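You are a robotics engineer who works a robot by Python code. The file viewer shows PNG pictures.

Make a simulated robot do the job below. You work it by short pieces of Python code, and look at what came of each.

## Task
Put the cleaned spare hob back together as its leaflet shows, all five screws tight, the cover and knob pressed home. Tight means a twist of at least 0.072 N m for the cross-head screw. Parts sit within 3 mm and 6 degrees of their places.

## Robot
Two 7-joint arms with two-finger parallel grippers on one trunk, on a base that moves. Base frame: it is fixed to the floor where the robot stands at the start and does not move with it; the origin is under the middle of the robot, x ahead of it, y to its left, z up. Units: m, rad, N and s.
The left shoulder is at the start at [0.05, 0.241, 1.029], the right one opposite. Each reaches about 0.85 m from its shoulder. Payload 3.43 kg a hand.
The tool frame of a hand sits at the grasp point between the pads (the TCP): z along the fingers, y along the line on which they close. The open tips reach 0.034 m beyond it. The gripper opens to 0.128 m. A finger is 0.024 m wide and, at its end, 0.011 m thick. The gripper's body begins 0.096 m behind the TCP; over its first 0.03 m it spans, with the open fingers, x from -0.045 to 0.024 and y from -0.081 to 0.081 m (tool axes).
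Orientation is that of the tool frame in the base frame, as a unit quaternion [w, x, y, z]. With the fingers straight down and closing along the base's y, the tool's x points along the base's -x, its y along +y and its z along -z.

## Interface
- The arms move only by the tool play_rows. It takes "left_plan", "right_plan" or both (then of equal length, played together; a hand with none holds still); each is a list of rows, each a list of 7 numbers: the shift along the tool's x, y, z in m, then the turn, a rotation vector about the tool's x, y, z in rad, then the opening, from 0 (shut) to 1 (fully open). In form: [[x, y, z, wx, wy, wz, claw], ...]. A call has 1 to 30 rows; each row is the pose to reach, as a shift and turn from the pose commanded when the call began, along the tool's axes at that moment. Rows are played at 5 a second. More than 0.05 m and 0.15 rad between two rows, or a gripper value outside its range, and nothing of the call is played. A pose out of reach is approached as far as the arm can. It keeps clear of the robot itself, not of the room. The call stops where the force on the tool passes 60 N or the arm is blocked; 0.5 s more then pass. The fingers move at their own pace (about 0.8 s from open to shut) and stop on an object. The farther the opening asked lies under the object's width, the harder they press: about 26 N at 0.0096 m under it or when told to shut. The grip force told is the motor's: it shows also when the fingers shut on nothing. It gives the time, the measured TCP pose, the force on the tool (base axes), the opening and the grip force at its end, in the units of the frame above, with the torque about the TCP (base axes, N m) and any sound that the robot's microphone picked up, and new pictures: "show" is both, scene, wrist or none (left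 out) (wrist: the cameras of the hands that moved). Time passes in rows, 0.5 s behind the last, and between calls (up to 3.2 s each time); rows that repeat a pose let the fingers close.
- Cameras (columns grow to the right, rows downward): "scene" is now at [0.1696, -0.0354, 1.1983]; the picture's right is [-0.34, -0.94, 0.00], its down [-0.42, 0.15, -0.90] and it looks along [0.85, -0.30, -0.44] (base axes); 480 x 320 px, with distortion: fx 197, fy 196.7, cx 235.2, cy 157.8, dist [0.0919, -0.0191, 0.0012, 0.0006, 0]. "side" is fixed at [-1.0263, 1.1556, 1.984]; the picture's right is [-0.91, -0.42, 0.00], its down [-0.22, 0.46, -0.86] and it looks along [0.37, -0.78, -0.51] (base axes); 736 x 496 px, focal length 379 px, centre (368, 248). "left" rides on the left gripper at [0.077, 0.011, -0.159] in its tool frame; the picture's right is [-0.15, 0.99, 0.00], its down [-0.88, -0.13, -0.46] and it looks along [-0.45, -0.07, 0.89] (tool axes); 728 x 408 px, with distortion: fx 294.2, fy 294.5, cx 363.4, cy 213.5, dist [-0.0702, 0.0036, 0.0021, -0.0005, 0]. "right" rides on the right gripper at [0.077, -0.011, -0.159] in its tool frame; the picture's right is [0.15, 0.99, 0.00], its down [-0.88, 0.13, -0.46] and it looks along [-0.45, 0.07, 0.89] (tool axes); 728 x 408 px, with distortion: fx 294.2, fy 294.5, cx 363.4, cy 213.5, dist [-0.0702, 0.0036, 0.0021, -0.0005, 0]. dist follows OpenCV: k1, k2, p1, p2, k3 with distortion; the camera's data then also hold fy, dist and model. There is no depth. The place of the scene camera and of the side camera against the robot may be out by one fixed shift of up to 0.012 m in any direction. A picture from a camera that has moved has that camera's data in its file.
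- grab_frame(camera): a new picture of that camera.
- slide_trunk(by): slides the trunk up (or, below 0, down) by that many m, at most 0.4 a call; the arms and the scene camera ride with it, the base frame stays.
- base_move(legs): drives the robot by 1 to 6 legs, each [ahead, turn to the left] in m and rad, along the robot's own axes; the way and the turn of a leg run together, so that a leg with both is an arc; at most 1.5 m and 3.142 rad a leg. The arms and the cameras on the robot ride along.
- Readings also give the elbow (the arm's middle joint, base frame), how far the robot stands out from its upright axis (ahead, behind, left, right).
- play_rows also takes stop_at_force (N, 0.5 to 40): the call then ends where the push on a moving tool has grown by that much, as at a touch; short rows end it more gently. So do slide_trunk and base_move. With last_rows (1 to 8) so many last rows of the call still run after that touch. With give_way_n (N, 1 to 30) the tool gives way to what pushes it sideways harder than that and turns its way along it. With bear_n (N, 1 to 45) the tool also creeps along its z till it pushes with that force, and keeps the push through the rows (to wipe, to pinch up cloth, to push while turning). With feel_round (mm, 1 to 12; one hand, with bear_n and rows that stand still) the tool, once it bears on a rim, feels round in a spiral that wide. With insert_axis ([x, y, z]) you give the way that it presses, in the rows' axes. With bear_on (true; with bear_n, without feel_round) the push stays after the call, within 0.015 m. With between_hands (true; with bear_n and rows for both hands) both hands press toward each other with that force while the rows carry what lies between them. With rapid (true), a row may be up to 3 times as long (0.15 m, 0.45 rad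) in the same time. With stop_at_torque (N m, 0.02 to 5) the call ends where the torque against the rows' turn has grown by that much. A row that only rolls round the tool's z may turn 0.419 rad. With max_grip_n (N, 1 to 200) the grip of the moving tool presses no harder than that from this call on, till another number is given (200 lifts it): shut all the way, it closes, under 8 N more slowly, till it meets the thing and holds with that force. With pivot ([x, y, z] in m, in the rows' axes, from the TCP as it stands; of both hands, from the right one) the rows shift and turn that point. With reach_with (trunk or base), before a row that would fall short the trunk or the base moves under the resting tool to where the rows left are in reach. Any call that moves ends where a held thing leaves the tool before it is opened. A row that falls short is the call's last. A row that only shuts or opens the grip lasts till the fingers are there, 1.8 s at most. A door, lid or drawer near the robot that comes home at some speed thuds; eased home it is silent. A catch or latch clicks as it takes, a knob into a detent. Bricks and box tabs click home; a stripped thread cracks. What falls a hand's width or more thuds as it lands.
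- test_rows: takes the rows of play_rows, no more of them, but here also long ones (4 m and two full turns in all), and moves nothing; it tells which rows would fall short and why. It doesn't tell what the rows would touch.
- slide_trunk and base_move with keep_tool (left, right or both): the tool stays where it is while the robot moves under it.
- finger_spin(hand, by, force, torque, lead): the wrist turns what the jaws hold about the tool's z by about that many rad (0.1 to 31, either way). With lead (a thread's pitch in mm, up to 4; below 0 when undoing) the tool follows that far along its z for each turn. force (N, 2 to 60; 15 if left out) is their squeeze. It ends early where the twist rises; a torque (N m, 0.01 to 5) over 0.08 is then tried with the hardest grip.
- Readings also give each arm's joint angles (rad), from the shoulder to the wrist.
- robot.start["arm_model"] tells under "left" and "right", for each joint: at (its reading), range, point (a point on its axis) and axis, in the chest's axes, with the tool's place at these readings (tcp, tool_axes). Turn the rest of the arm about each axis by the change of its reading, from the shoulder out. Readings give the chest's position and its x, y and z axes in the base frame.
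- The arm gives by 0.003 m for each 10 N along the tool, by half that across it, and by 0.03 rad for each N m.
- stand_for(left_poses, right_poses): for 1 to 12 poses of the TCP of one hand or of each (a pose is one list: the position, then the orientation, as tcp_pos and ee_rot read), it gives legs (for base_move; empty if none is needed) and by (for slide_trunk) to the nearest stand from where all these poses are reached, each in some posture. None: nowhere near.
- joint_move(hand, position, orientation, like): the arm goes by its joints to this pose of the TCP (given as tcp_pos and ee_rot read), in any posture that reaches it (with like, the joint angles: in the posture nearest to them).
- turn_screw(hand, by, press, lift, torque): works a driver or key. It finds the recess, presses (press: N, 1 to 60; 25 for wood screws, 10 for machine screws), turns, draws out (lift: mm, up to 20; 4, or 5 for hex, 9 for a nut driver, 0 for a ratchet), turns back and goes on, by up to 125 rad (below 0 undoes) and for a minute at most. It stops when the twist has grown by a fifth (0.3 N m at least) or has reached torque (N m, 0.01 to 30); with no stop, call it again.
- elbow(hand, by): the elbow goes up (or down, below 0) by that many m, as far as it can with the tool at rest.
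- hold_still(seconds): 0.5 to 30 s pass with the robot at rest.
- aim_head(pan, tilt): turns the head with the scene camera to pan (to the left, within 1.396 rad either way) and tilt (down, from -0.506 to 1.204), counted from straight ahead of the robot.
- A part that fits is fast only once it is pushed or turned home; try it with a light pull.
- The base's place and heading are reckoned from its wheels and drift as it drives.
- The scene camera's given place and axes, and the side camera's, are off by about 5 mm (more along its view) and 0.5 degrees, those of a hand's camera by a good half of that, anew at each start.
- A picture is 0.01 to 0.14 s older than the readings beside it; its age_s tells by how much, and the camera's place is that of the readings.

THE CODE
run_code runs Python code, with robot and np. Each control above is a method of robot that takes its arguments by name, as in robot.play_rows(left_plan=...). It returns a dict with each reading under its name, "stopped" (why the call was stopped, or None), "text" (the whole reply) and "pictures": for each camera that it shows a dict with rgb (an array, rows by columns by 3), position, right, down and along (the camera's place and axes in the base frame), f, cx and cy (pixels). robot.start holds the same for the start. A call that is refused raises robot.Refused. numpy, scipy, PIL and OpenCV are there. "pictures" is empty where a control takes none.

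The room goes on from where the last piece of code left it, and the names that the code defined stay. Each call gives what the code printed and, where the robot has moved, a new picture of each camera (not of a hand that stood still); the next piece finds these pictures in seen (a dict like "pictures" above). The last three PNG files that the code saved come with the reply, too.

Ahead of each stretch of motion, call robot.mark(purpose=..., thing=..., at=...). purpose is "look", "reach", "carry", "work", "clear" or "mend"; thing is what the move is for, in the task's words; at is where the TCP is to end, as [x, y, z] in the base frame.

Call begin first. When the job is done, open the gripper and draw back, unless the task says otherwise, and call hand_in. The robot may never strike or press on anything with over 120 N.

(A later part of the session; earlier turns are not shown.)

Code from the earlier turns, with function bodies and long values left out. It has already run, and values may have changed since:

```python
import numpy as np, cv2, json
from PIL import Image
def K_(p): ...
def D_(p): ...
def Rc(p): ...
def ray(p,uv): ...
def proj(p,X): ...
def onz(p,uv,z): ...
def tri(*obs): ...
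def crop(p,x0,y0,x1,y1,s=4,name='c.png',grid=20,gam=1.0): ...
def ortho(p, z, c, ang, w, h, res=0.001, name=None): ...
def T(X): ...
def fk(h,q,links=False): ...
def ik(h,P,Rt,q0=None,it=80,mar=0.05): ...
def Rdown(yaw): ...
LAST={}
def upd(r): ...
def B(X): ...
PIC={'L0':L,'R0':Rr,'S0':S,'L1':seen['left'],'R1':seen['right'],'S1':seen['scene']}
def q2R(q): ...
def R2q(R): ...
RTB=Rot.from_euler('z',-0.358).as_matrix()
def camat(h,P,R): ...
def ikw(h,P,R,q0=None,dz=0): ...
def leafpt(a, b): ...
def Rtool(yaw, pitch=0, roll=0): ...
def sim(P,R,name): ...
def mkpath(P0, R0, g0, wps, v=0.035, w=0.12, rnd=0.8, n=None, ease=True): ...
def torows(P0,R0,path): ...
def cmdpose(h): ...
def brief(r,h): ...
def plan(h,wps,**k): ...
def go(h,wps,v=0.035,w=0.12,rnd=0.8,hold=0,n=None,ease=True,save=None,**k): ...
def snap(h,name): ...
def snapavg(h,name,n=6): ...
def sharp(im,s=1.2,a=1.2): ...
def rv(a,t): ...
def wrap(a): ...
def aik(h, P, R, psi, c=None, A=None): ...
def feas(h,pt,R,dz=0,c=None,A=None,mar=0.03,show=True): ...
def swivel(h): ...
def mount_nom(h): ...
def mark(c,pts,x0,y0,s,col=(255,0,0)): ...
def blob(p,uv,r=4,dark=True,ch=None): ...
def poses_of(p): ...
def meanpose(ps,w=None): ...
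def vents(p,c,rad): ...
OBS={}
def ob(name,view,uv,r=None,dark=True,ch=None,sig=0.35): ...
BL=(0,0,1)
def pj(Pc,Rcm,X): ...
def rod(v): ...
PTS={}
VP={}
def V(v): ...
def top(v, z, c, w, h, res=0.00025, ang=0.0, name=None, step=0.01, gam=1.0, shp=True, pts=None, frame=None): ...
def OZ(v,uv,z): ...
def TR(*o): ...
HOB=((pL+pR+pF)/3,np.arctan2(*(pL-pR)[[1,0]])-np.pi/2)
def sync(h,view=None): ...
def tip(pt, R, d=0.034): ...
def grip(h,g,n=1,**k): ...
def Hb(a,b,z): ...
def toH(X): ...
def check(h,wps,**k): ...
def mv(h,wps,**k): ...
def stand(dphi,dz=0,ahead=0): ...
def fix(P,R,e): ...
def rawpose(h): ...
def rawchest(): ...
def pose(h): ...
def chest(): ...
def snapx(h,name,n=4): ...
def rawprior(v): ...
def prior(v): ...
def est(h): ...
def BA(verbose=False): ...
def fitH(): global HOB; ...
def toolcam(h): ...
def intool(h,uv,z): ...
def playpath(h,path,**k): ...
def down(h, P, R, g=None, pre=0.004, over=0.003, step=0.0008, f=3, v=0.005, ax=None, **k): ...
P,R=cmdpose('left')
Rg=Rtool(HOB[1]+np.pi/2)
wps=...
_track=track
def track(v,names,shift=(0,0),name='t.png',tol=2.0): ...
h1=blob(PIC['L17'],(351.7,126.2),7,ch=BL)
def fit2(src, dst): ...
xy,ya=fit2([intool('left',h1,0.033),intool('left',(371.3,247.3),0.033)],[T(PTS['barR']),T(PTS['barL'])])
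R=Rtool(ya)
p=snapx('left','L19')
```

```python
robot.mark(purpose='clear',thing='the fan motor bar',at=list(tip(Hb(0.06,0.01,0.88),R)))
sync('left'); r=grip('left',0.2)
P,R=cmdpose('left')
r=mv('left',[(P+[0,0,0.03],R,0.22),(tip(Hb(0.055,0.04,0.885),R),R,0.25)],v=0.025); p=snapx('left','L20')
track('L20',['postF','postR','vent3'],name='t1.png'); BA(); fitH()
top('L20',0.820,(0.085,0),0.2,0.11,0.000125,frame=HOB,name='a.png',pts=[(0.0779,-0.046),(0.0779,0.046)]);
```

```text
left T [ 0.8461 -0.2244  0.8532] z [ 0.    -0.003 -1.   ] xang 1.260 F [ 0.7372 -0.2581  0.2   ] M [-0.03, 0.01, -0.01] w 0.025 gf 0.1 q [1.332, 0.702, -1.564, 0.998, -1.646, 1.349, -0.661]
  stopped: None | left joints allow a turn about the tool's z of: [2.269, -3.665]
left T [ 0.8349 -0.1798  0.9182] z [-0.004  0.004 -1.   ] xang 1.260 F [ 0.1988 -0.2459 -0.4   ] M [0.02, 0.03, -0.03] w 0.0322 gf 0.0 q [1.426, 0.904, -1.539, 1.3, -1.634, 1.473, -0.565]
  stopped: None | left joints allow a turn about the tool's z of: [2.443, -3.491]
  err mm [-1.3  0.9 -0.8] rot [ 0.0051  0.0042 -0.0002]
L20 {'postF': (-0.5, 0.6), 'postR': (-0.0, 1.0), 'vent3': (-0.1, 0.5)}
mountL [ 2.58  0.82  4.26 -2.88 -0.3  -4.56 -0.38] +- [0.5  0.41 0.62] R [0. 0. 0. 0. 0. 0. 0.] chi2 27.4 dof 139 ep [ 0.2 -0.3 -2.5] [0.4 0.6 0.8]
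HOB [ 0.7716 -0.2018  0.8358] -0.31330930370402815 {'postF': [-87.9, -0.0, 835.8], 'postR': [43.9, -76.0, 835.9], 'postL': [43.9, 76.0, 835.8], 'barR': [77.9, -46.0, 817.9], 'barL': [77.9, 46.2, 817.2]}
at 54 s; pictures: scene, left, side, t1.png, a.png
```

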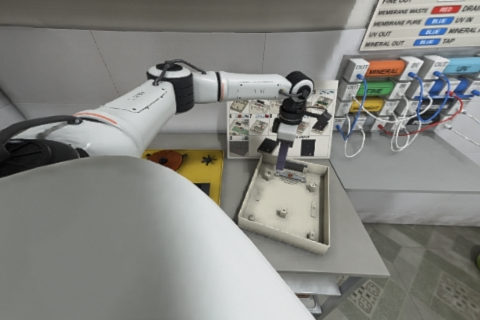

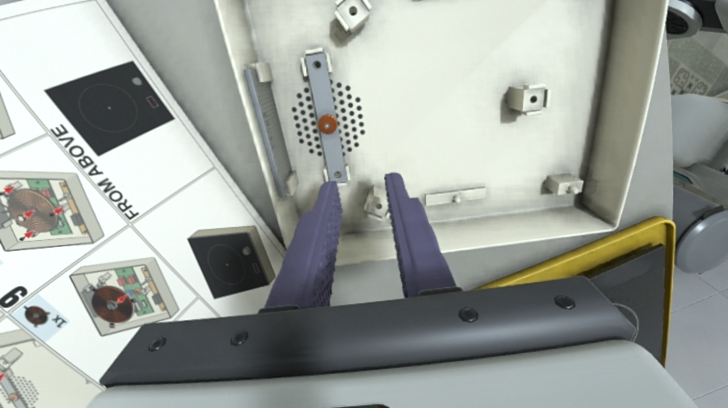

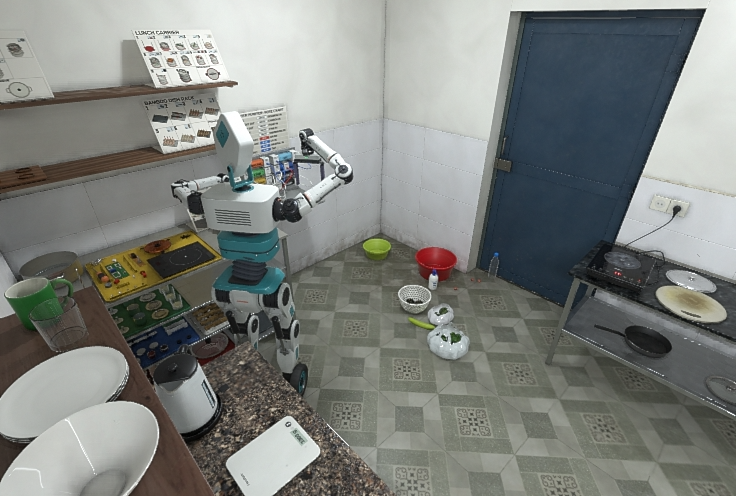

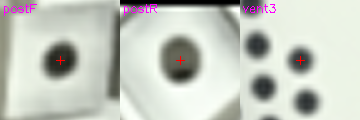

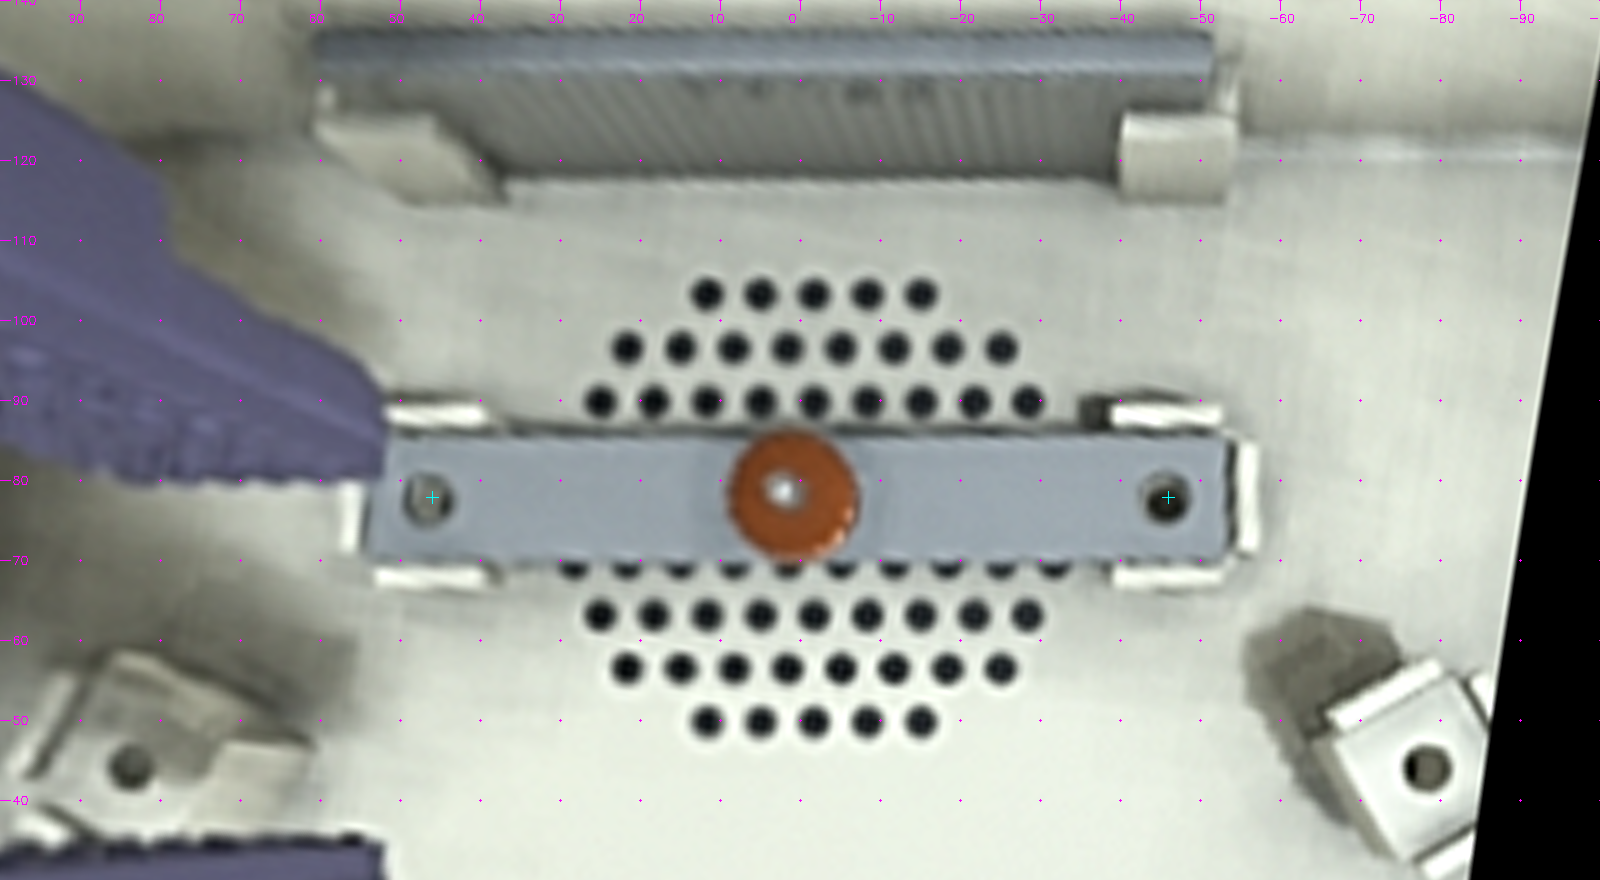

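```python
s0=T(PTS['scr0']); print(s0)
sync('left','L20')
for yaw in (1.57,2.2,3.14):
    Rs=Rtool(yaw)
    wps=[(B((0.80,0.05,0.93)),Rtool(1.4)),(B((0.68,0.38,0.92)),Rs),(tip((s0[0],s0[1],0.835),Rs),Rs,0.2),(tip((s0[0],s0[1],0.812),Rs),Rs,0.2)]
    print(yaw,check('left',wps))
Rs=Rtool(2.2)
for psi in (30,40,50,60,70):
    print(psi,[(x[0].round(2),round(x[1],2),T(x[2]).round(2)) for x in aik('left',tip((s0[0],s0[1],0.835),Rs),Rs,np.radians(psi)) if x[1]>-0.05 and x[0][5]>0])
print(swivel('left'))
crop(sharp(PIC['L8']['rgb']),420,20,500,260,6,'a.png',10);
```

```text
[0.5668 0.4485 0.8138]
1.57 True
2.2 True
3.14 True
30 []
40 [(array([-0.69,  0.03,  1.79,  1.98, -2.38,  2.05, -1.46]), np.float64(-0.04), array([0.34, 0.3 , 0.98]))]
50 [(array([-0.83,  0.01,  1.69,  1.98, -2.24,  1.94, -1.35]), np.float64(0.07), array([0.31, 0.32, 1.01]))]
60 [(array([-0.97,  0.  ,  1.59,  1.98, -2.13,  1.82, -1.26]), np.float64(0.18), array([0.29, 0.34, 1.04]))]
70 [(array([-1.11,  0.  ,  1.49,  1.98, -2.02,  1.69, -1.19]), np.float64(0.04), array([0.28, 0.36, 1.08]))]
90.7201386950732
at 54 s; pictures: scene, side, a.png
```

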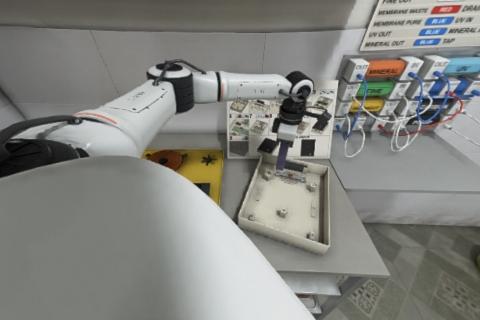

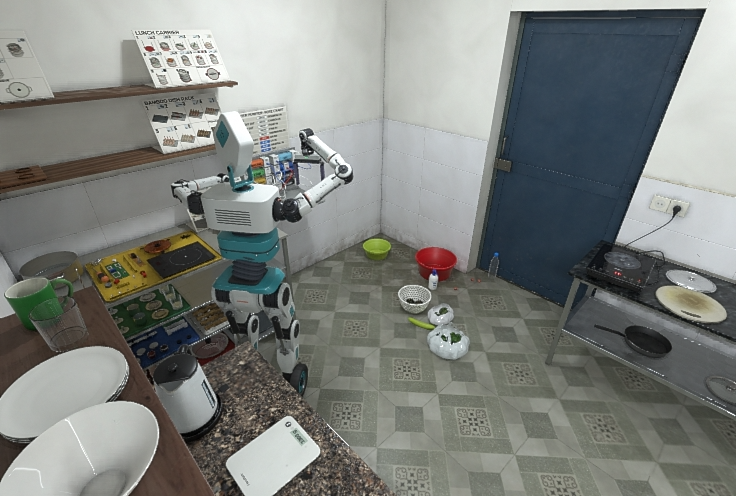

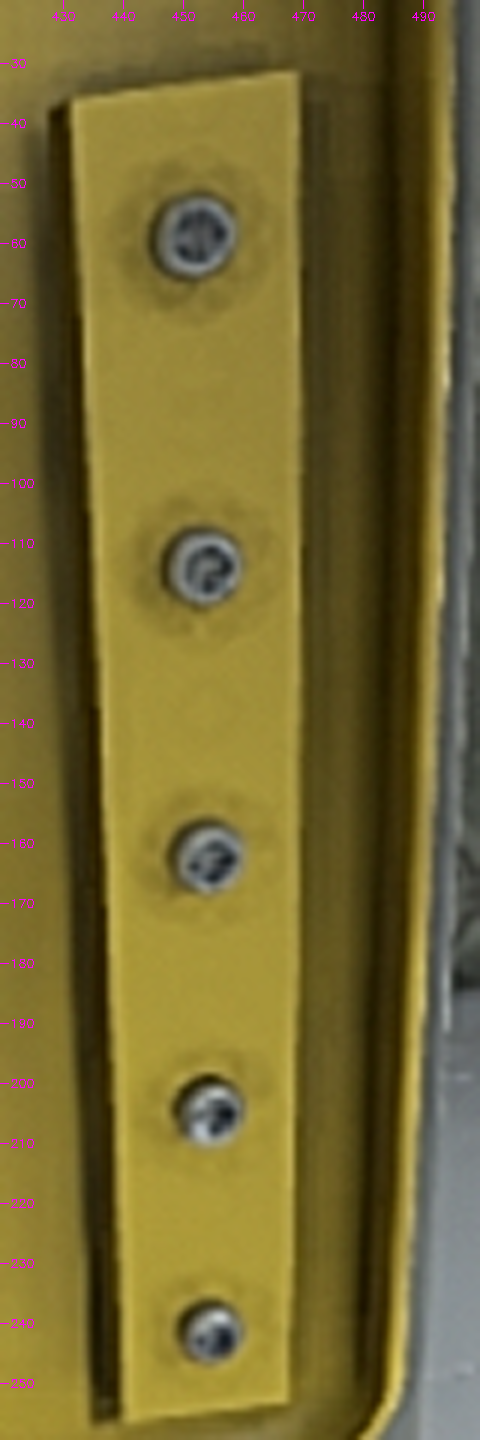

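```python
Rs=Rtool(1.57)
robot.mark(purpose='reach',thing='screw 1',at=list(tip((s0[0],s0[1],0.812),Rs)))
wps=[(B((0.80,0.05,0.93)),Rtool(1.4),0.2),(B((0.68,0.38,0.92)),Rs,0.15),(tip((s0[0],s0[1],0.835),Rs),Rs,0.14)]
r=mv('left',wps); p=snapx('left','L21'); print(swivel('left'),T(r['left_elbow']))
track('L21',['scr0','scr1','mbH1','dispH2'],name='t1.png'); BA(verbose=('scr',))
crop(sharp(p['rgb']),310,120,410,290,7,'a.png',10);
```

```text
left T [0.5699 0.4498 0.8667] z [ 0.002 -0.001 -1.   ] xang 1.564 F [-0.4333 -0.2689  0.5   ] M [-0.03, -0.01, 0.01] w 0.0183 gf 0.1 q [0.834, 2.564, -2.293, 1.969, -0.948, 0.393, -1.943]
  stopped: None | left joints allow a turn about the tool's z of: [1.047, -6.283]
  err mm [ 3.1  1.2 -2.3] rot [-0.0011 -0.0016 -0.0064]
160.78413165602902 [0.4553 0.3928 1.379 ]
L21 {'scr0': (-0.4, 1.2), 'scr1': (9.6, 1.9), 'mbH1': (-0.5, 0.8), 'dispH2': (0.1, 0.8)}
  dropped scr1
mountL [ 2.58  0.82  4.25 -2.92 -0.29 -4.32 -0.38] +- [0.5  0.4  0.62] R [0. 0. 0. 0. 0. 0. 0.] chi2 29.3 dof 145 ep [ 0.1 -0.5 -2.3] [0.3 0.6 0.8]
    scr0 [0.567  0.4486 0.8144] [0.4 0.5 1.2] 5
    scr1 [0.5666 0.4835 0.8144] [0.5 0.6 1.4] 4
    scr2 [0.566  0.5187 0.8145] [0.5 0.8 1.5] 4
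    scr3 [0.5655 0.5538 0.8146] [0.4 1.  1.7] 3
at 60 s; pictures: scene, left, side, t1.png, a.png
```

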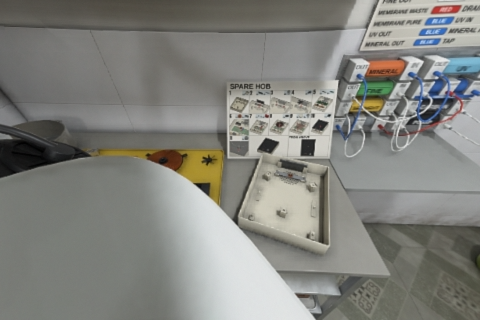

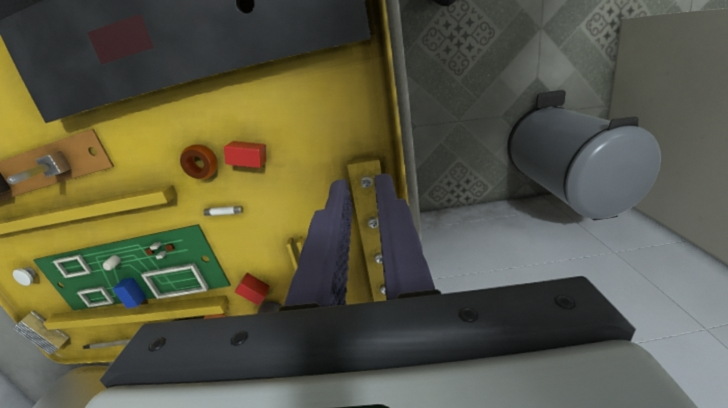

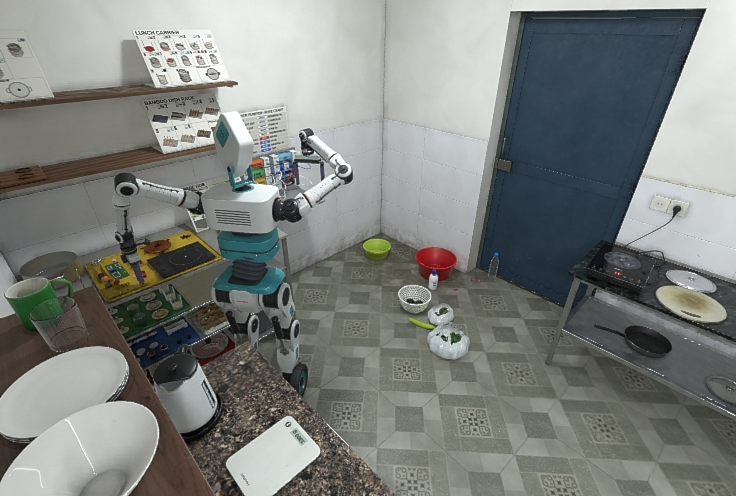

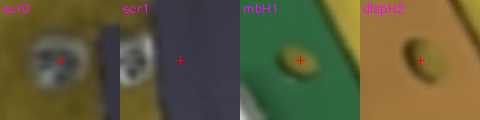

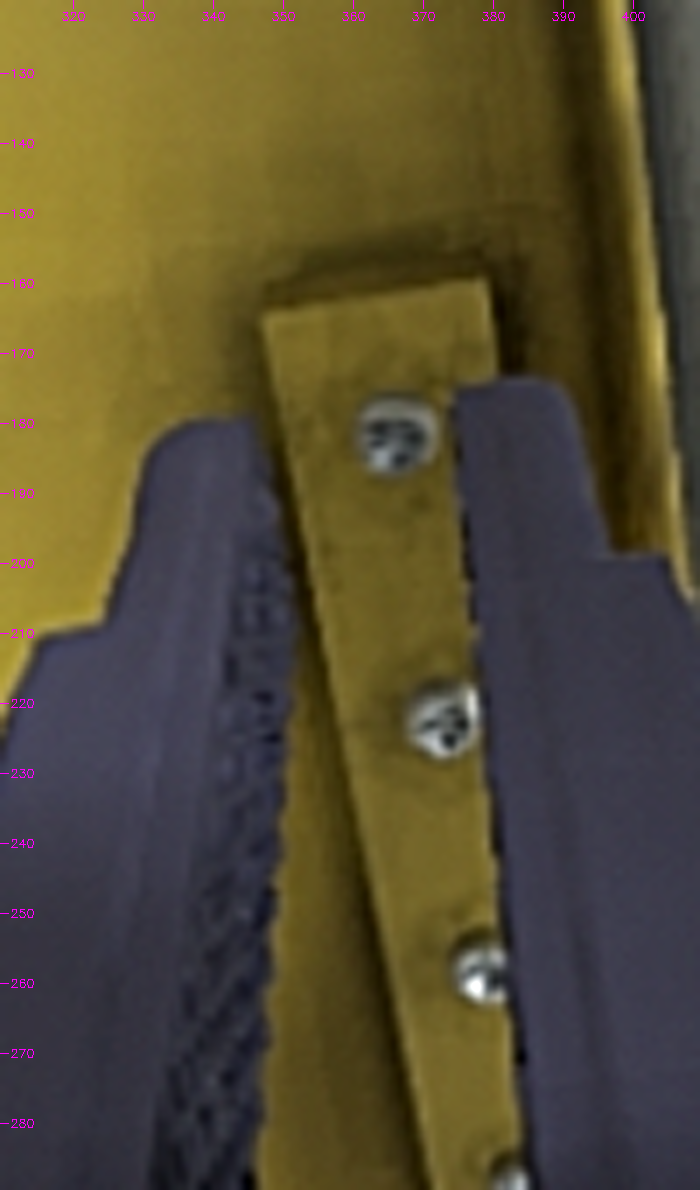

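```python
s0=T(PTS['scr0']); sync('left','L21')
r=down('left',tip((s0[0],s0[1],0.814),Rs),Rs,pre=0.004,over=0.003)
p=snapx('left','L22'); P,R=prior('L22'); print('tips',T(P+0.034*R[:,2])); sync('left')
r=grip('left',0.0)
p=snapx('left','L23')
a=crop(sharp(PIC['L22']['rgb']),330,160,400,230,10,'a.png',10);b=crop(sharp(p['rgb']),330,160,400,230,10,'a.png',10)
u=proj(toolcam('left'),[[0,0,0.032]]); mark(a,u,330,160,10);mark(b,u,330,160,10);Image.fromarray(np.hstack([a,b])).save('a.png')
```

```text
left T [0.5671 0.4492 0.8502] z [ 0.002 -0.001 -1.   ] xang 1.564 F [ 0.1752 -0.4683  0.1   ] M [0.04, 0.02, -0.02] w 0.0183 gf 0.1 q [0.836, 2.496, -2.354, 1.951, -0.883, 0.316, -1.99]
  stopped: stopped in row 9 (left hand): the force on the tool changed by as much as was asked; the commanded pose now lies on the row's line, as far along as the tool got | left joints allow a turn about the tool's z of: [1.222, -6.283] / stopped in row 9 (left hand): the force on the tool changed by as much as was asked; the commanded pose now lies on the row's line, as far along as the tool got
tips [0.5672 0.4494 0.8169]
left T [0.5672 0.4493 0.8502] z [ 0.002 -0.001 -1.   ] xang 1.564 F [-0.2924  0.2109 -0.7   ] M [0.04, -0.03, 0.02] w 0.008 gf 25.7 q [0.836, 2.496, -2.354, 1.951, -0.883, 0.314, -1.99]
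  stopped: None | left joints allow a turn about the tool's z of: [1.222, -6.283]
at 63 s; pictures: scene, left, side, a.png
```

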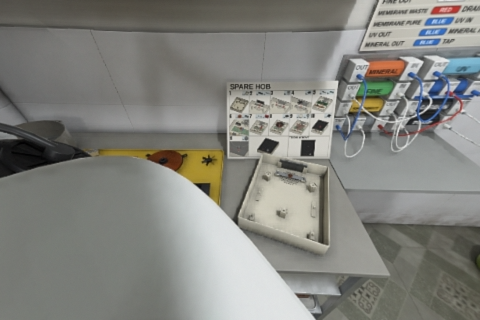

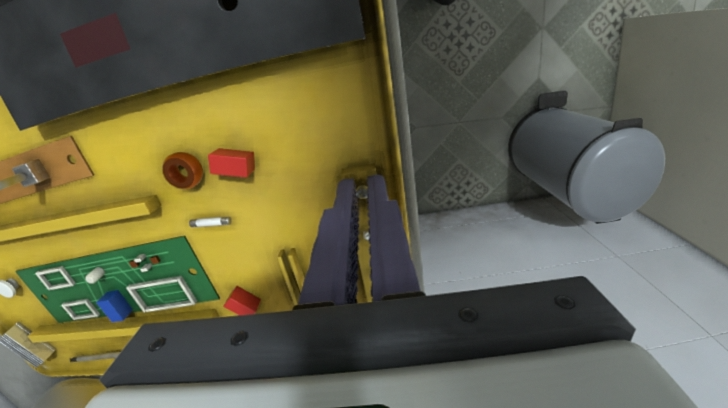

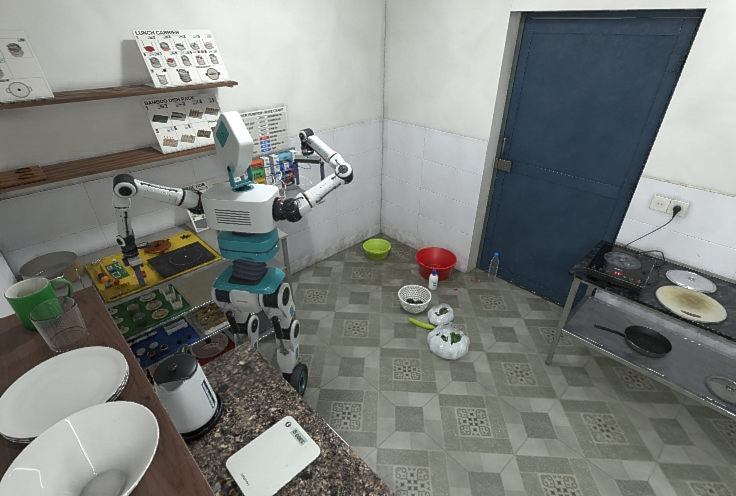

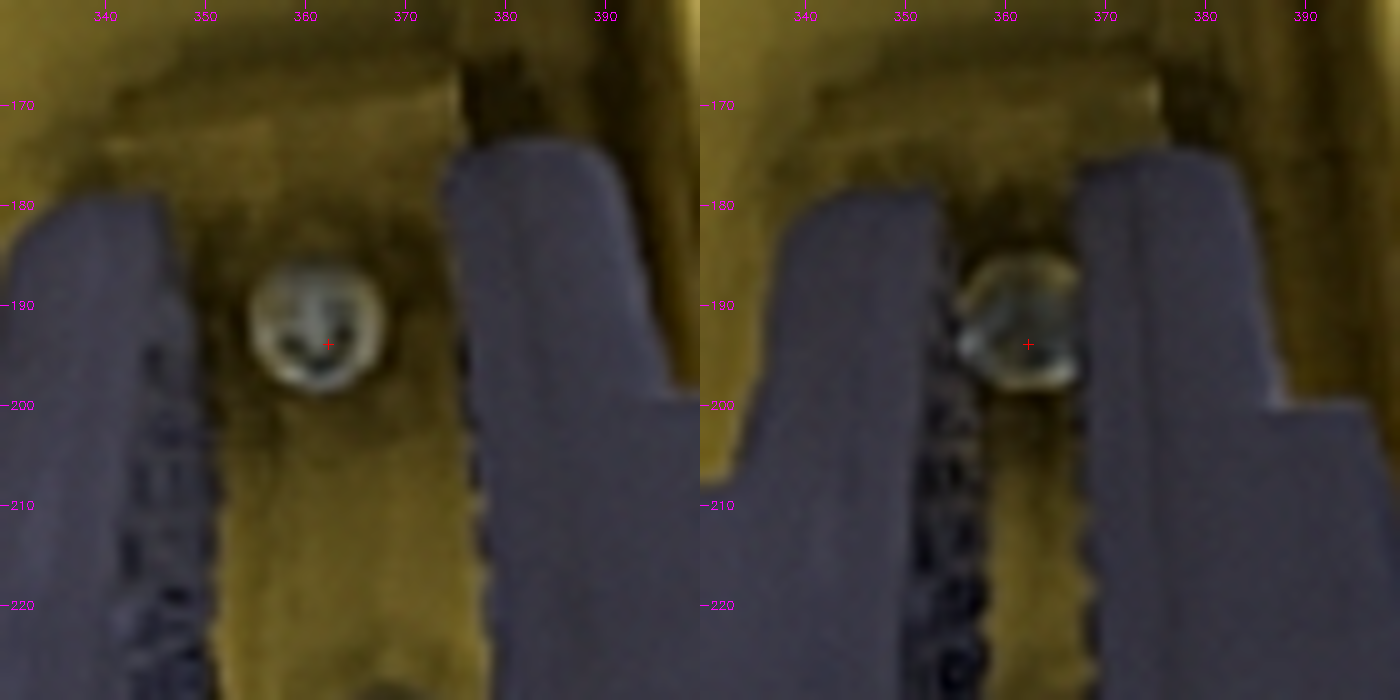

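```python
P,R=cmdpose('left'); Rg=Rtool(HOB[1]+np.pi/2); Rq=Rtool(0.6)
bRt=T(PTS['barR'])
robot.mark(purpose='carry',thing='screw 1',at=list(tip((bRt[0],bRt[1],0.828),Rg)))
r=mv('left',[(P+[0,0,0.022],R)],v=0.008); p=snapx('left','L24')
for Rq in (Rtool(0.0),Rtool(0.5),Rg):
    wps=[(B((0.66,0.38,0.915)),Rtool(1.5)),(B((0.79,0.05,0.93)),Rtool(1.3)),(tip((bRt[0]-0.005,bRt[1]+0.03,0.885),Rq),Rq),(tip((bRt[0],bRt[1],0.865),Rq),Rq),(tip((bRt[0],bRt[1],0.84),Rq),Rq)]
    print(check('left',wps))
crop(sharp(p['rgb']),335,165,390,220,16,'a.png',10,gam=0.7);
```

```text
left T [0.5679 0.4473 0.8712] z [ 0.002 -0.001 -1.   ] xang 1.564 F [-0.3861  0.1759 -0.2   ] M [0.0, 0.0, -0.03] w 0.008 gf 25.5 q [0.75, 2.519, -2.313, 1.979, -0.731, 0.325, -2.121]
  stopped: None | left joints allow a turn about the tool's z of: [1.047, -6.283]
  err mm [ 0.7 -2.2 -1.7] rot [-0.0003 -0.0007 -0.0017]
TEST 29 left hand would fall short: row 26, 27, 28, 29 (row 26: joint 1, 2 at its end (1 is at the shoulder); short by 0.025 m and 0.105 rad; another posture of the arm reaches the last pose; with reach_with the robot looks for a place from which the rows are in reach)
False
TEST 26 left hand would fall short: row 23, 24, 25, 26 (row 23: joint 1, 2 at its end (1 is at the shoulder); short by 0.022 m and 0.052 rad; another posture of the arm reaches the last pose; with reach_with the robot looks for a place from which the rows are in reach)
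False
TEST 26 left hand would fall short: row 23, 24, 25, 26 (row 23: joint 1, 2 at its end (1 is at the shoulder); short by 0.022 m and 0.0 rad; another posture of the arm reaches the last pose; with reach_with the robot looks for a place from which the rows are in reach)
False
at 64 s; pictures: scene, left, side, a.png
```

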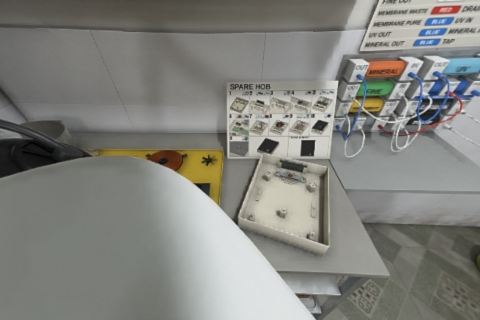

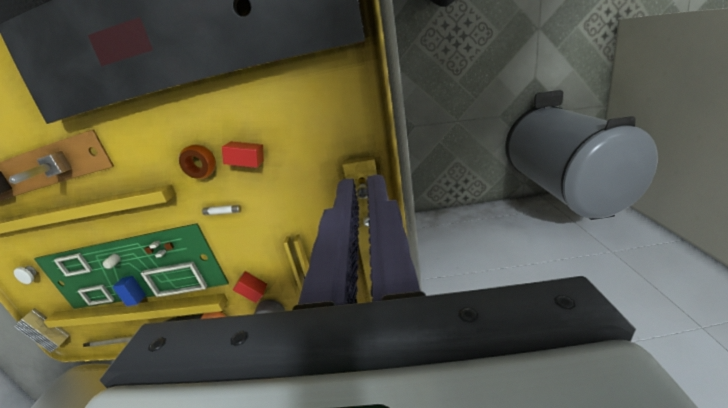

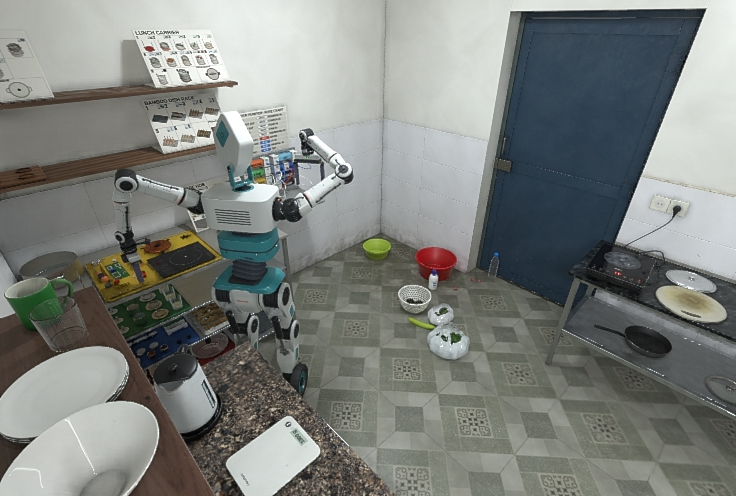

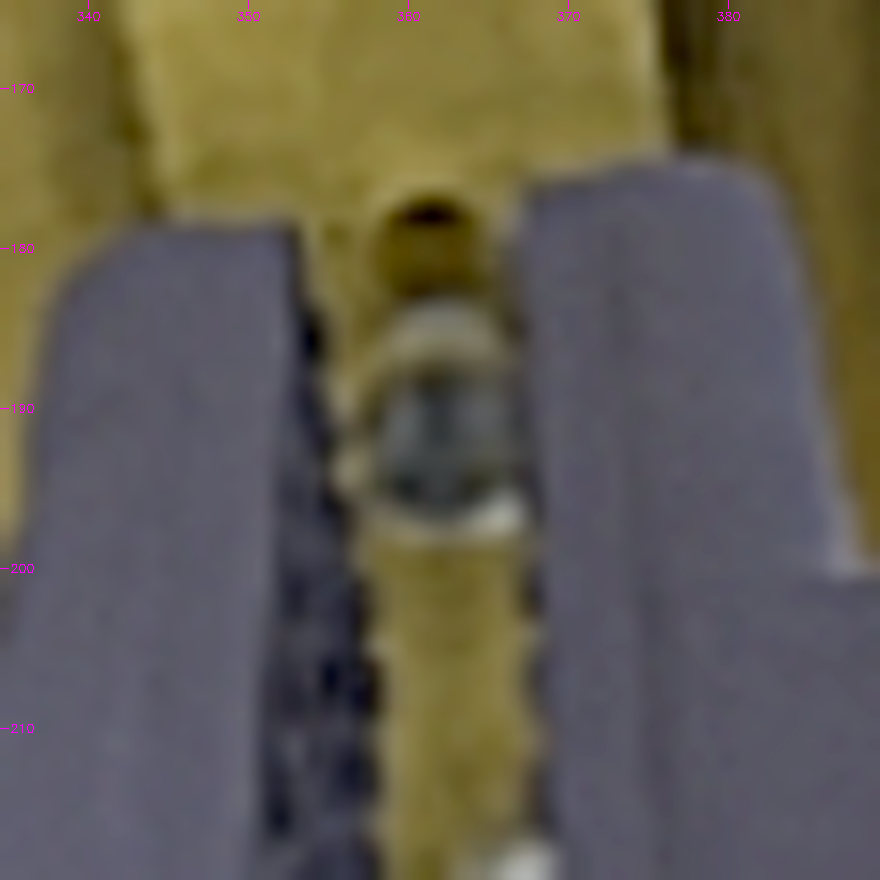

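```python
def jsim(h,q1,q0=None,n=9):
    q0=np.array(LAST[h+'_joint angles'] if q0 is None else q0); c,A=chest()
    for t in np.linspace(0,1,n):
        p,R,pts,ax=fk(h,q0+(np.array(q1)-q0)*t,True); print('  %.2f'%t,'tip',T(c+A@(p+0.034*R[:,2])).round(3),'z',(RTB.T@A@R[:,2]).round(2),'elb',T(c+A@pts[3]).round(2),'wr',T(c+A@pts[5]).round(2))
def sol(h,P,R,psi,fam=None):
    s=[x for x in aik(h,P,R,np.radians(psi)) if x[1]>0.02 and x[0][5]>0]
    if fam: s=[x for x in s if (x[0][1]<np.pi/2)==(fam=='a')]
    return s[0][0] if s else None
Pt=tip((bRt[0]-0.005,bRt[1]+0.02,0.89),Rg)
for psi in (70,90,110):
    q=sol('left',Pt,Rg,psi); print(psi,q.round(2)); jsim('left',q)
for mid in ([(0.64,0.42,0.92),(0.78,0.36,0.93),(0.86,0.2,0.93),(0.86,0.0,0.93)],[(0.70,0.46,0.93),(0.85,0.36,0.95),(0.88,0.1,0.95)]):
    wps=[(B(m),Rtool(1.5)) for m in mid]+[(Pt,Rg)]; print(check('left',wps))
```

```text
70 [ 1.24  0.64 -1.11  1.07 -1.93  1.66 -0.61]
  0.00 tip [0.567 0.449 0.837] z [ 0.  0. -1.] elb [0.48 0.38 1.39] wr [0.57 0.45 1.11]
  0.12 tip [0.627 0.392 0.797] z [-0.11 -0.07 -0.99] elb [0.54 0.39 1.34] wr [0.66 0.41 1.06]
  0.25 tip [0.687 0.323 0.766] z [-0.19 -0.08 -0.98] elb [0.6  0.38 1.29] wr [0.74 0.35 1.03]
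  0.38 tip [0.745 0.24  0.748] z [-0.23 -0.05 -0.97] elb [0.65 0.35 1.25] wr [0.81 0.25 1.01]
  0.50 tip [0.797 0.143 0.745] z [-0.21 -0.01 -0.98] elb [0.69 0.3  1.21] wr [0.85 0.15 1.01]
  0.62 tip [0.836 0.038 0.76 ] z [-0.15  0.01 -0.99] elb [0.72 0.24 1.17] wr [0.88 0.04 1.03]
  0.75 tip [ 0.856 -0.068  0.793] z [-0.08  0.01 -1.  ] elb [0.73 0.18 1.15] wr [ 0.88 -0.07  1.06]
  0.88 tip [ 0.853 -0.166  0.838] z [-0.03  0.   -1.  ] elb [0.73 0.1  1.14] wr [ 0.86 -0.17  1.11]
  1.00 tip [ 0.827 -0.25   0.89 ] z [-0.  0. -1.] elb [0.72 0.03 1.14] wr [ 0.83 -0.25  1.16]
90 [ 1.45  0.68 -1.55  1.07 -1.63  1.48 -0.58]
  0.00 tip [0.567 0.449 0.837] z [ 0.  0. -1.] elb [0.48 0.38 1.39] wr [0.57 0.45 1.11]
  0.12 tip [0.615 0.393 0.791] z [-0.11 -0.09 -0.99] elb [0.54 0.39 1.34] wr [0.65 0.42 1.06]
  0.25 tip [0.666 0.326 0.756] z [-0.2  -0.12 -0.97] elb [0.59 0.38 1.29] wr [0.72 0.36 1.02]
  0.38 tip [0.718 0.246 0.733] z [-0.26 -0.11 -0.96] elb [0.64 0.35 1.24] wr [0.79 0.28 0.99]
  0.50 tip [0.766 0.154 0.728] z [-0.27 -0.08 -0.96] elb [0.68 0.31 1.21] wr [0.84 0.17 0.99]
  0.62 tip [0.807 0.052 0.741] z [-0.24 -0.04 -0.97] elb [0.72 0.25 1.18] wr [0.87 0.06 1.  ]
  0.75 tip [ 0.833 -0.054  0.774] z [-0.17 -0.01 -0.99] elb [0.74 0.18 1.17] wr [ 0.88 -0.05  1.04]
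  0.88 tip [ 0.841 -0.157  0.826] z [-0.09 -0.   -1.  ] elb [0.74 0.11 1.17] wr [ 0.86 -0.16  1.09]
  1.00 tip [ 0.827 -0.25   0.89 ] z [-0. -0. -1.] elb [0.73 0.03 1.19] wr [ 0.83 -0.25  1.16]
110 [ 1.67  0.65 -1.99  1.07 -1.32  1.3  -0.59]
  0.00 tip [0.567 0.449 0.837] z [ 0.  0. -1.] elb [0.48 0.38 1.39] wr [0.57 0.45 1.11]
  0.12 tip [0.603 0.391 0.783] z [-0.11 -0.11 -0.99] elb [0.53 0.4  1.33] wr [0.63 0.42 1.05]
  0.25 tip [0.644 0.322 0.742] z [-0.22 -0.17 -0.96] elb [0.59 0.39 1.28] wr [0.7  0.37 1.  ]
  0.38 tip [0.689 0.242 0.716] z [-0.29 -0.17 -0.94] elb [0.64 0.36 1.23] wr [0.77 0.29 0.97]
  0.50 tip [0.735 0.151 0.709] z [-0.32 -0.14 -0.94] elb [0.68 0.31 1.2 ] wr [0.82 0.19 0.96]
  0.62 tip [0.777 0.052 0.722] z [-0.31 -0.09 -0.95] elb [0.72 0.24 1.19] wr [0.86 0.08 0.98]
  0.75 tip [ 0.81  -0.051  0.758] z [-0.24 -0.05 -0.97] elb [0.74 0.17 1.19] wr [ 0.87 -0.04  1.02]
  0.88 tip [ 0.828 -0.154  0.815] z [-0.14 -0.01 -0.99] elb [0.74 0.1  1.21] wr [ 0.86 -0.15  1.08]
  1.00 tip [ 0.827 -0.25   0.89 ] z [-0. -0. -1.] elb [0.73 0.02 1.24] wr [ 0.83 -0.25  1.16]
TEST 28 left hand would fall short: row 26, 27, 28 (row 26: joint 1, 2 at its end (1 is at the shoulder); short by 0.008 m and 0.0 rad; another posture of the arm reaches the last pose; with reach_with the robot looks for a place from which the rows are in reach)
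False
TEST 29 left hand would fall short: row 27, 28, 29 (row 27: joint 1, 2 at its end (1 is at the shoulder); short by 0.007 m and 0.0 rad; another posture of the arm reaches the last pose; with reach_with the robot looks for a place from which the rows are in reach)
False
at 64 s; pictures: scene, side
```

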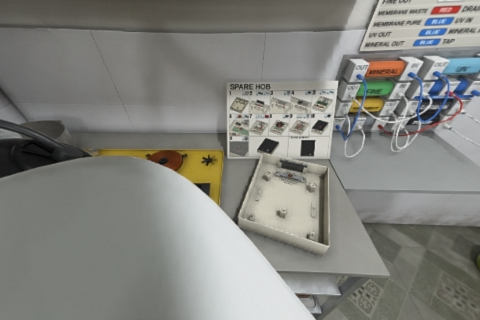

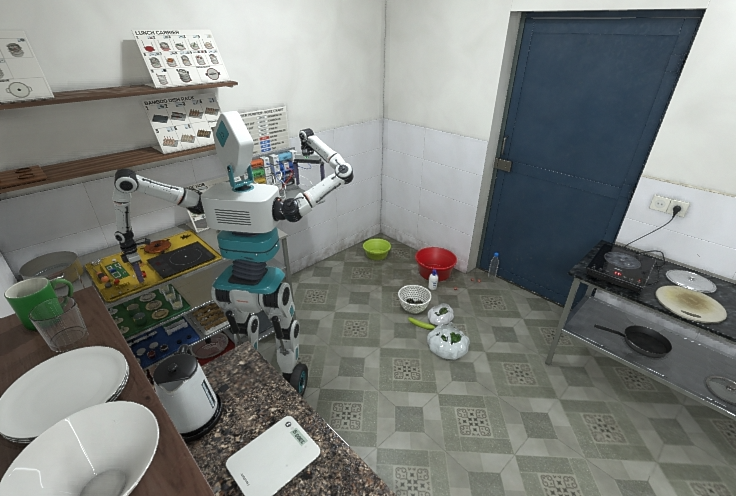

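```python
r=mv('left',[(B((0.63,0.43,0.915)),Rtool(1.54)),(B((0.78,0.32,0.94)),Rtool(1.45))]); print(swivel('left'),T(r['left_elbow']))
wps=[(B((0.84,0.05,0.94)),Rtool(1.35)),(Pt,Rg)]
print(check('left',wps))
for psi in (70,90):
    q=sol('left',Pt,Rg,psi); print(psi,q.round(2)); jsim('left',q)
```

```text
left T [0.7817 0.3205 0.9374] z [-0.002  0.004 -1.   ] xang 1.458 F [-0.3638 -1.3106  0.6   ] M [0.02, -0.05, -0.01] w 0.008 gf 26.0 q [0.26, 2.32, -1.431, 1.834, -0.658, 0.623, -1.674]
  stopped: None | left joints allow a turn about the tool's z of: [1.571, -6.109]
  err mm [ 1.7  0.5 -2.6] rot [0.004  0.0019 0.0085]
159.178355908416 [0.5962 0.3137 1.4097]
True
70 [ 1.24  0.64 -1.12  1.07 -1.93  1.66 -0.62]
  0.00 tip [0.782 0.321 0.904] z [-0.  0. -1.] elb [0.6  0.31 1.41] wr [0.78 0.32 1.17]
  0.12 tip [0.784 0.269 0.855] z [-0.11 -0.07 -0.99] elb [0.62 0.33 1.35] wr [0.81 0.29 1.12]
  0.25 tip [0.79  0.209 0.816] z [-0.19 -0.11 -0.98] elb [0.65 0.34 1.29] wr [0.84 0.24 1.08]
  0.38 tip [0.801 0.141 0.789] z [-0.23 -0.12 -0.97] elb [0.68 0.32 1.23] wr [0.86 0.17 1.05]
  0.50 tip [0.814 0.066 0.776] z [-0.25 -0.11 -0.96] elb [0.7  0.28 1.19] wr [0.88 0.1  1.04]
  0.62 tip [ 0.827 -0.014  0.779] z [-0.22 -0.08 -0.97] elb [0.72 0.23 1.15] wr [0.89 0.01 1.04]
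  0.75 tip [ 0.835 -0.096  0.8  ] z [-0.17 -0.05 -0.98] elb [0.73 0.17 1.13] wr [ 0.88 -0.08  1.07]
  0.88 tip [ 0.836 -0.176  0.837] z [-0.1  -0.03 -0.99] elb [0.73 0.1  1.13] wr [ 0.86 -0.17  1.11]
  1.00 tip [ 0.827 -0.25   0.89 ] z [-0. -0. -1.] elb [0.72 0.03 1.14] wr [ 0.83 -0.25  1.16]
90 [ 1.45  0.68 -1.55  1.07 -1.63  1.48 -0.58]
  0.00 tip [0.782 0.321 0.904] z [-0.  0. -1.] elb [0.6  0.31 1.41] wr [0.78 0.32 1.17]
  0.12 tip [0.778 0.276 0.851] z [-0.1  -0.09 -0.99] elb [0.62 0.34 1.35] wr [0.81 0.3  1.12]
  0.25 tip [0.778 0.217 0.807] z [-0.19 -0.16 -0.97] elb [0.64 0.34 1.29] wr [0.83 0.26 1.07]
  0.38 tip [0.782 0.148 0.776] z [-0.26 -0.18 -0.95] elb [0.67 0.32 1.24] wr [0.85 0.2  1.03]
  0.50 tip [0.79  0.071 0.761] z [-0.3  -0.17 -0.94] elb [0.7  0.29 1.19] wr [0.87 0.12 1.01]
  0.62 tip [ 0.801 -0.01   0.763] z [-0.3  -0.13 -0.95] elb [0.72 0.23 1.16] wr [0.88 0.02 1.02]
  0.75 tip [ 0.812 -0.093  0.785] z [-0.25 -0.08 -0.96] elb [0.73 0.17 1.15] wr [ 0.88 -0.07  1.05]
  0.88 tip [ 0.822 -0.174  0.827] z [-0.15 -0.03 -0.99] elb [0.74 0.1  1.16] wr [ 0.86 -0.17  1.09]
  1.00 tip [ 0.827 -0.25   0.89 ] z [-0. -0. -1.] elb [0.73 0.03 1.19] wr [ 0.83 -0.25  1.16]
at 67 s; pictures: scene, left, side
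```

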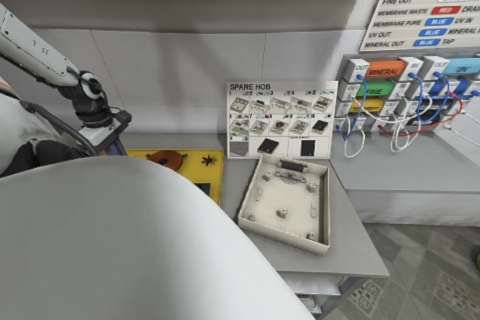

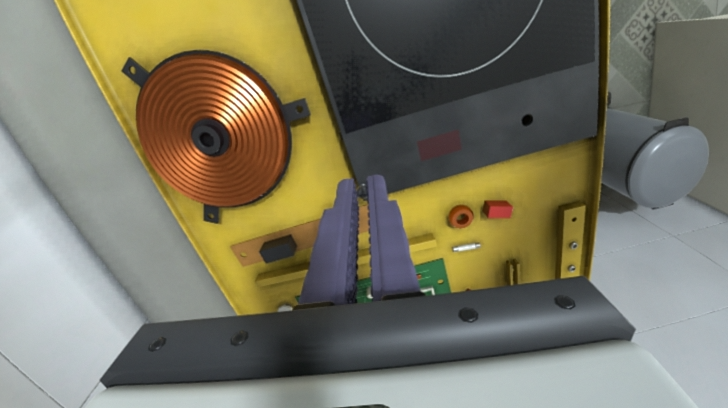

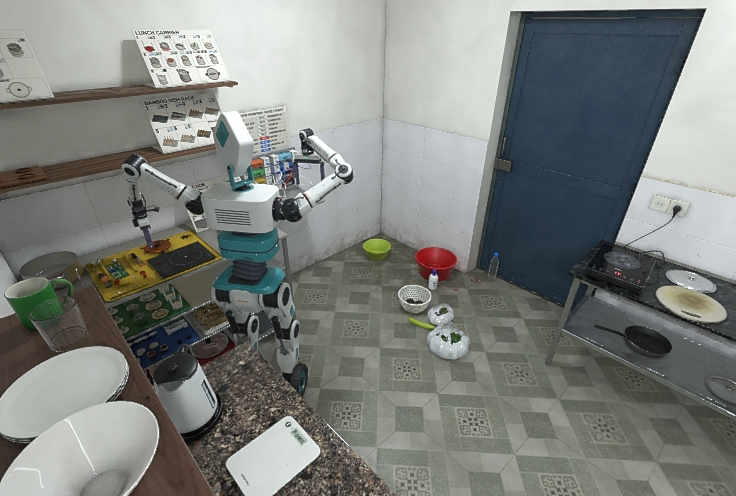

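```python
p=snapx('left','L25')
track('L25',['tabL','tabF','tabR','dispH1','scr1','scr2'],name='t1.png')
wps=[(B((0.84,0.05,0.94)),Rtool(1.35)),(Pt,Rg),(tip((bRt[0],bRt[1],0.865),Rg),Rg),(tip((bRt[0],bRt[1],0.825),Rg),Rg)]
print(check('left',wps))
print(feas('left',(bRt[0],bRt[1],0.86),Rg))
```

```text
L25 {'tabL': (0.4, 0.4), 'tabF': (-1.1, 1.1), 'tabR': (-1.3, -0.6), 'dispH1': (-0.2, 1.5), 'scr1': (-0.6, 0.2), 'scr2': (-0.8, 0.2)}
True
....aaaaaaaaaaaaa..|.aaaaaaaaaaaaa....
at 67 s; pictures: scene, side, t1.png
```

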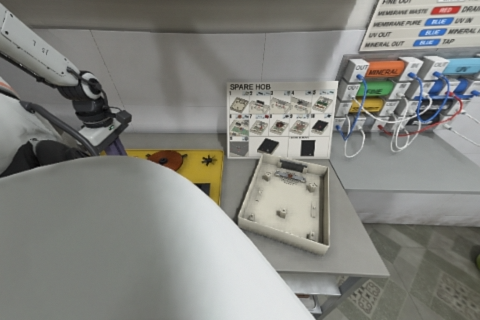

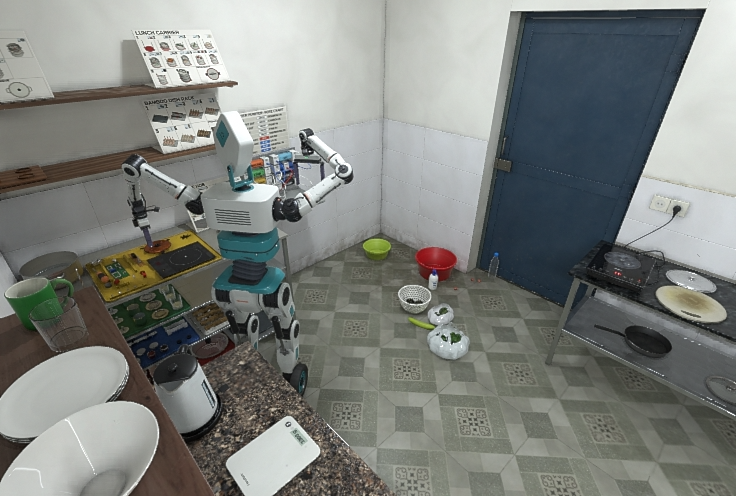

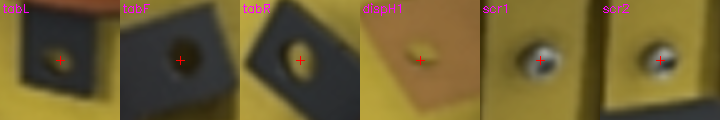

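```python
print(intool('left',(362.1,192.2),0.0315),intool('left',(362.2,185.8),0.0425))
Rq=Rtool(HOB[1]+np.pi/2+1.6)
def at(pt,R,off):  # TCP pose putting tool point off at table point pt
    return B(pt)-R@np.array(off,float)
off=[0.0014,0,0.034]
wps=[(B((0.84,0.05,0.94)),Rtool(1.9)),(Pt,Rq),(at((bRt[0],bRt[1],0.865),Rq,off),Rq),(at((bRt[0],bRt[1],0.842),Rq,off),Rq)]
r=mv('left',wps); p=snapx('left','L26'); print(swivel('left'))
track('L26',['postF','postR','postL'],name='t1.png'); BA(); fitH()
c=crop(sharp(p['rgb']),320,150,410,230,12,'a.png',10); mark(c,proj(V('L26'),[PTS['barR'],PTS['barR']+[0,0,0.002]]),320,150,12); Image.fromarray(c).save('a.png')
```

```text
[0.0015 0.0001 0.0315] [0.0018 0.0002 0.0425]
left T [ 0.8324 -0.2681  0.8739] z [-0.002 -0.004 -1.   ] xang 2.861 F [ 0.3976 -0.4919  0.8   ] M [0.04, 0.0, -0.02] w 0.008 gf 26.3 q [1.161, 0.515, -1.03, 0.866, -2.047, 1.574, 0.888]
  stopped: None | left joints allow a turn about the tool's z of: [3.84, -2.269]
  err mm [ 2.2  1.1 -2.1] rot [-0.0041  0.0019  0.0032]
64.66267606559101
L26 {'postF': (-2.5, 0.1), 'postR': (1.1, 0.3), 'postL': (0.9, 0.7)}
  dropped postF
mountL [ 2.74  0.78  4.04 -3.02 -0.36 -3.99 -0.34] +- [0.45 0.37 0.59] R [0. 0. 0. 0. 0. 0. 0.] chi2 41.5 dof 160 ep [ 0.  -0.6 -2.2] [0.3 0.6 0.7]
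HOB [ 0.7715 -0.2021  0.8361] -0.3139892016942123 {'postF': [-87.9, 0.0, 835.9], 'postR': [44.0, -76.0, 836.0], 'postL': [43.9, 75.9, 836.3], 'barR': [78.0, -45.9, 818.0], 'barL': [77.9, 46.3, 817.4]}
at 72 s; pictures: scene, left, side, t1.png, a.png
```

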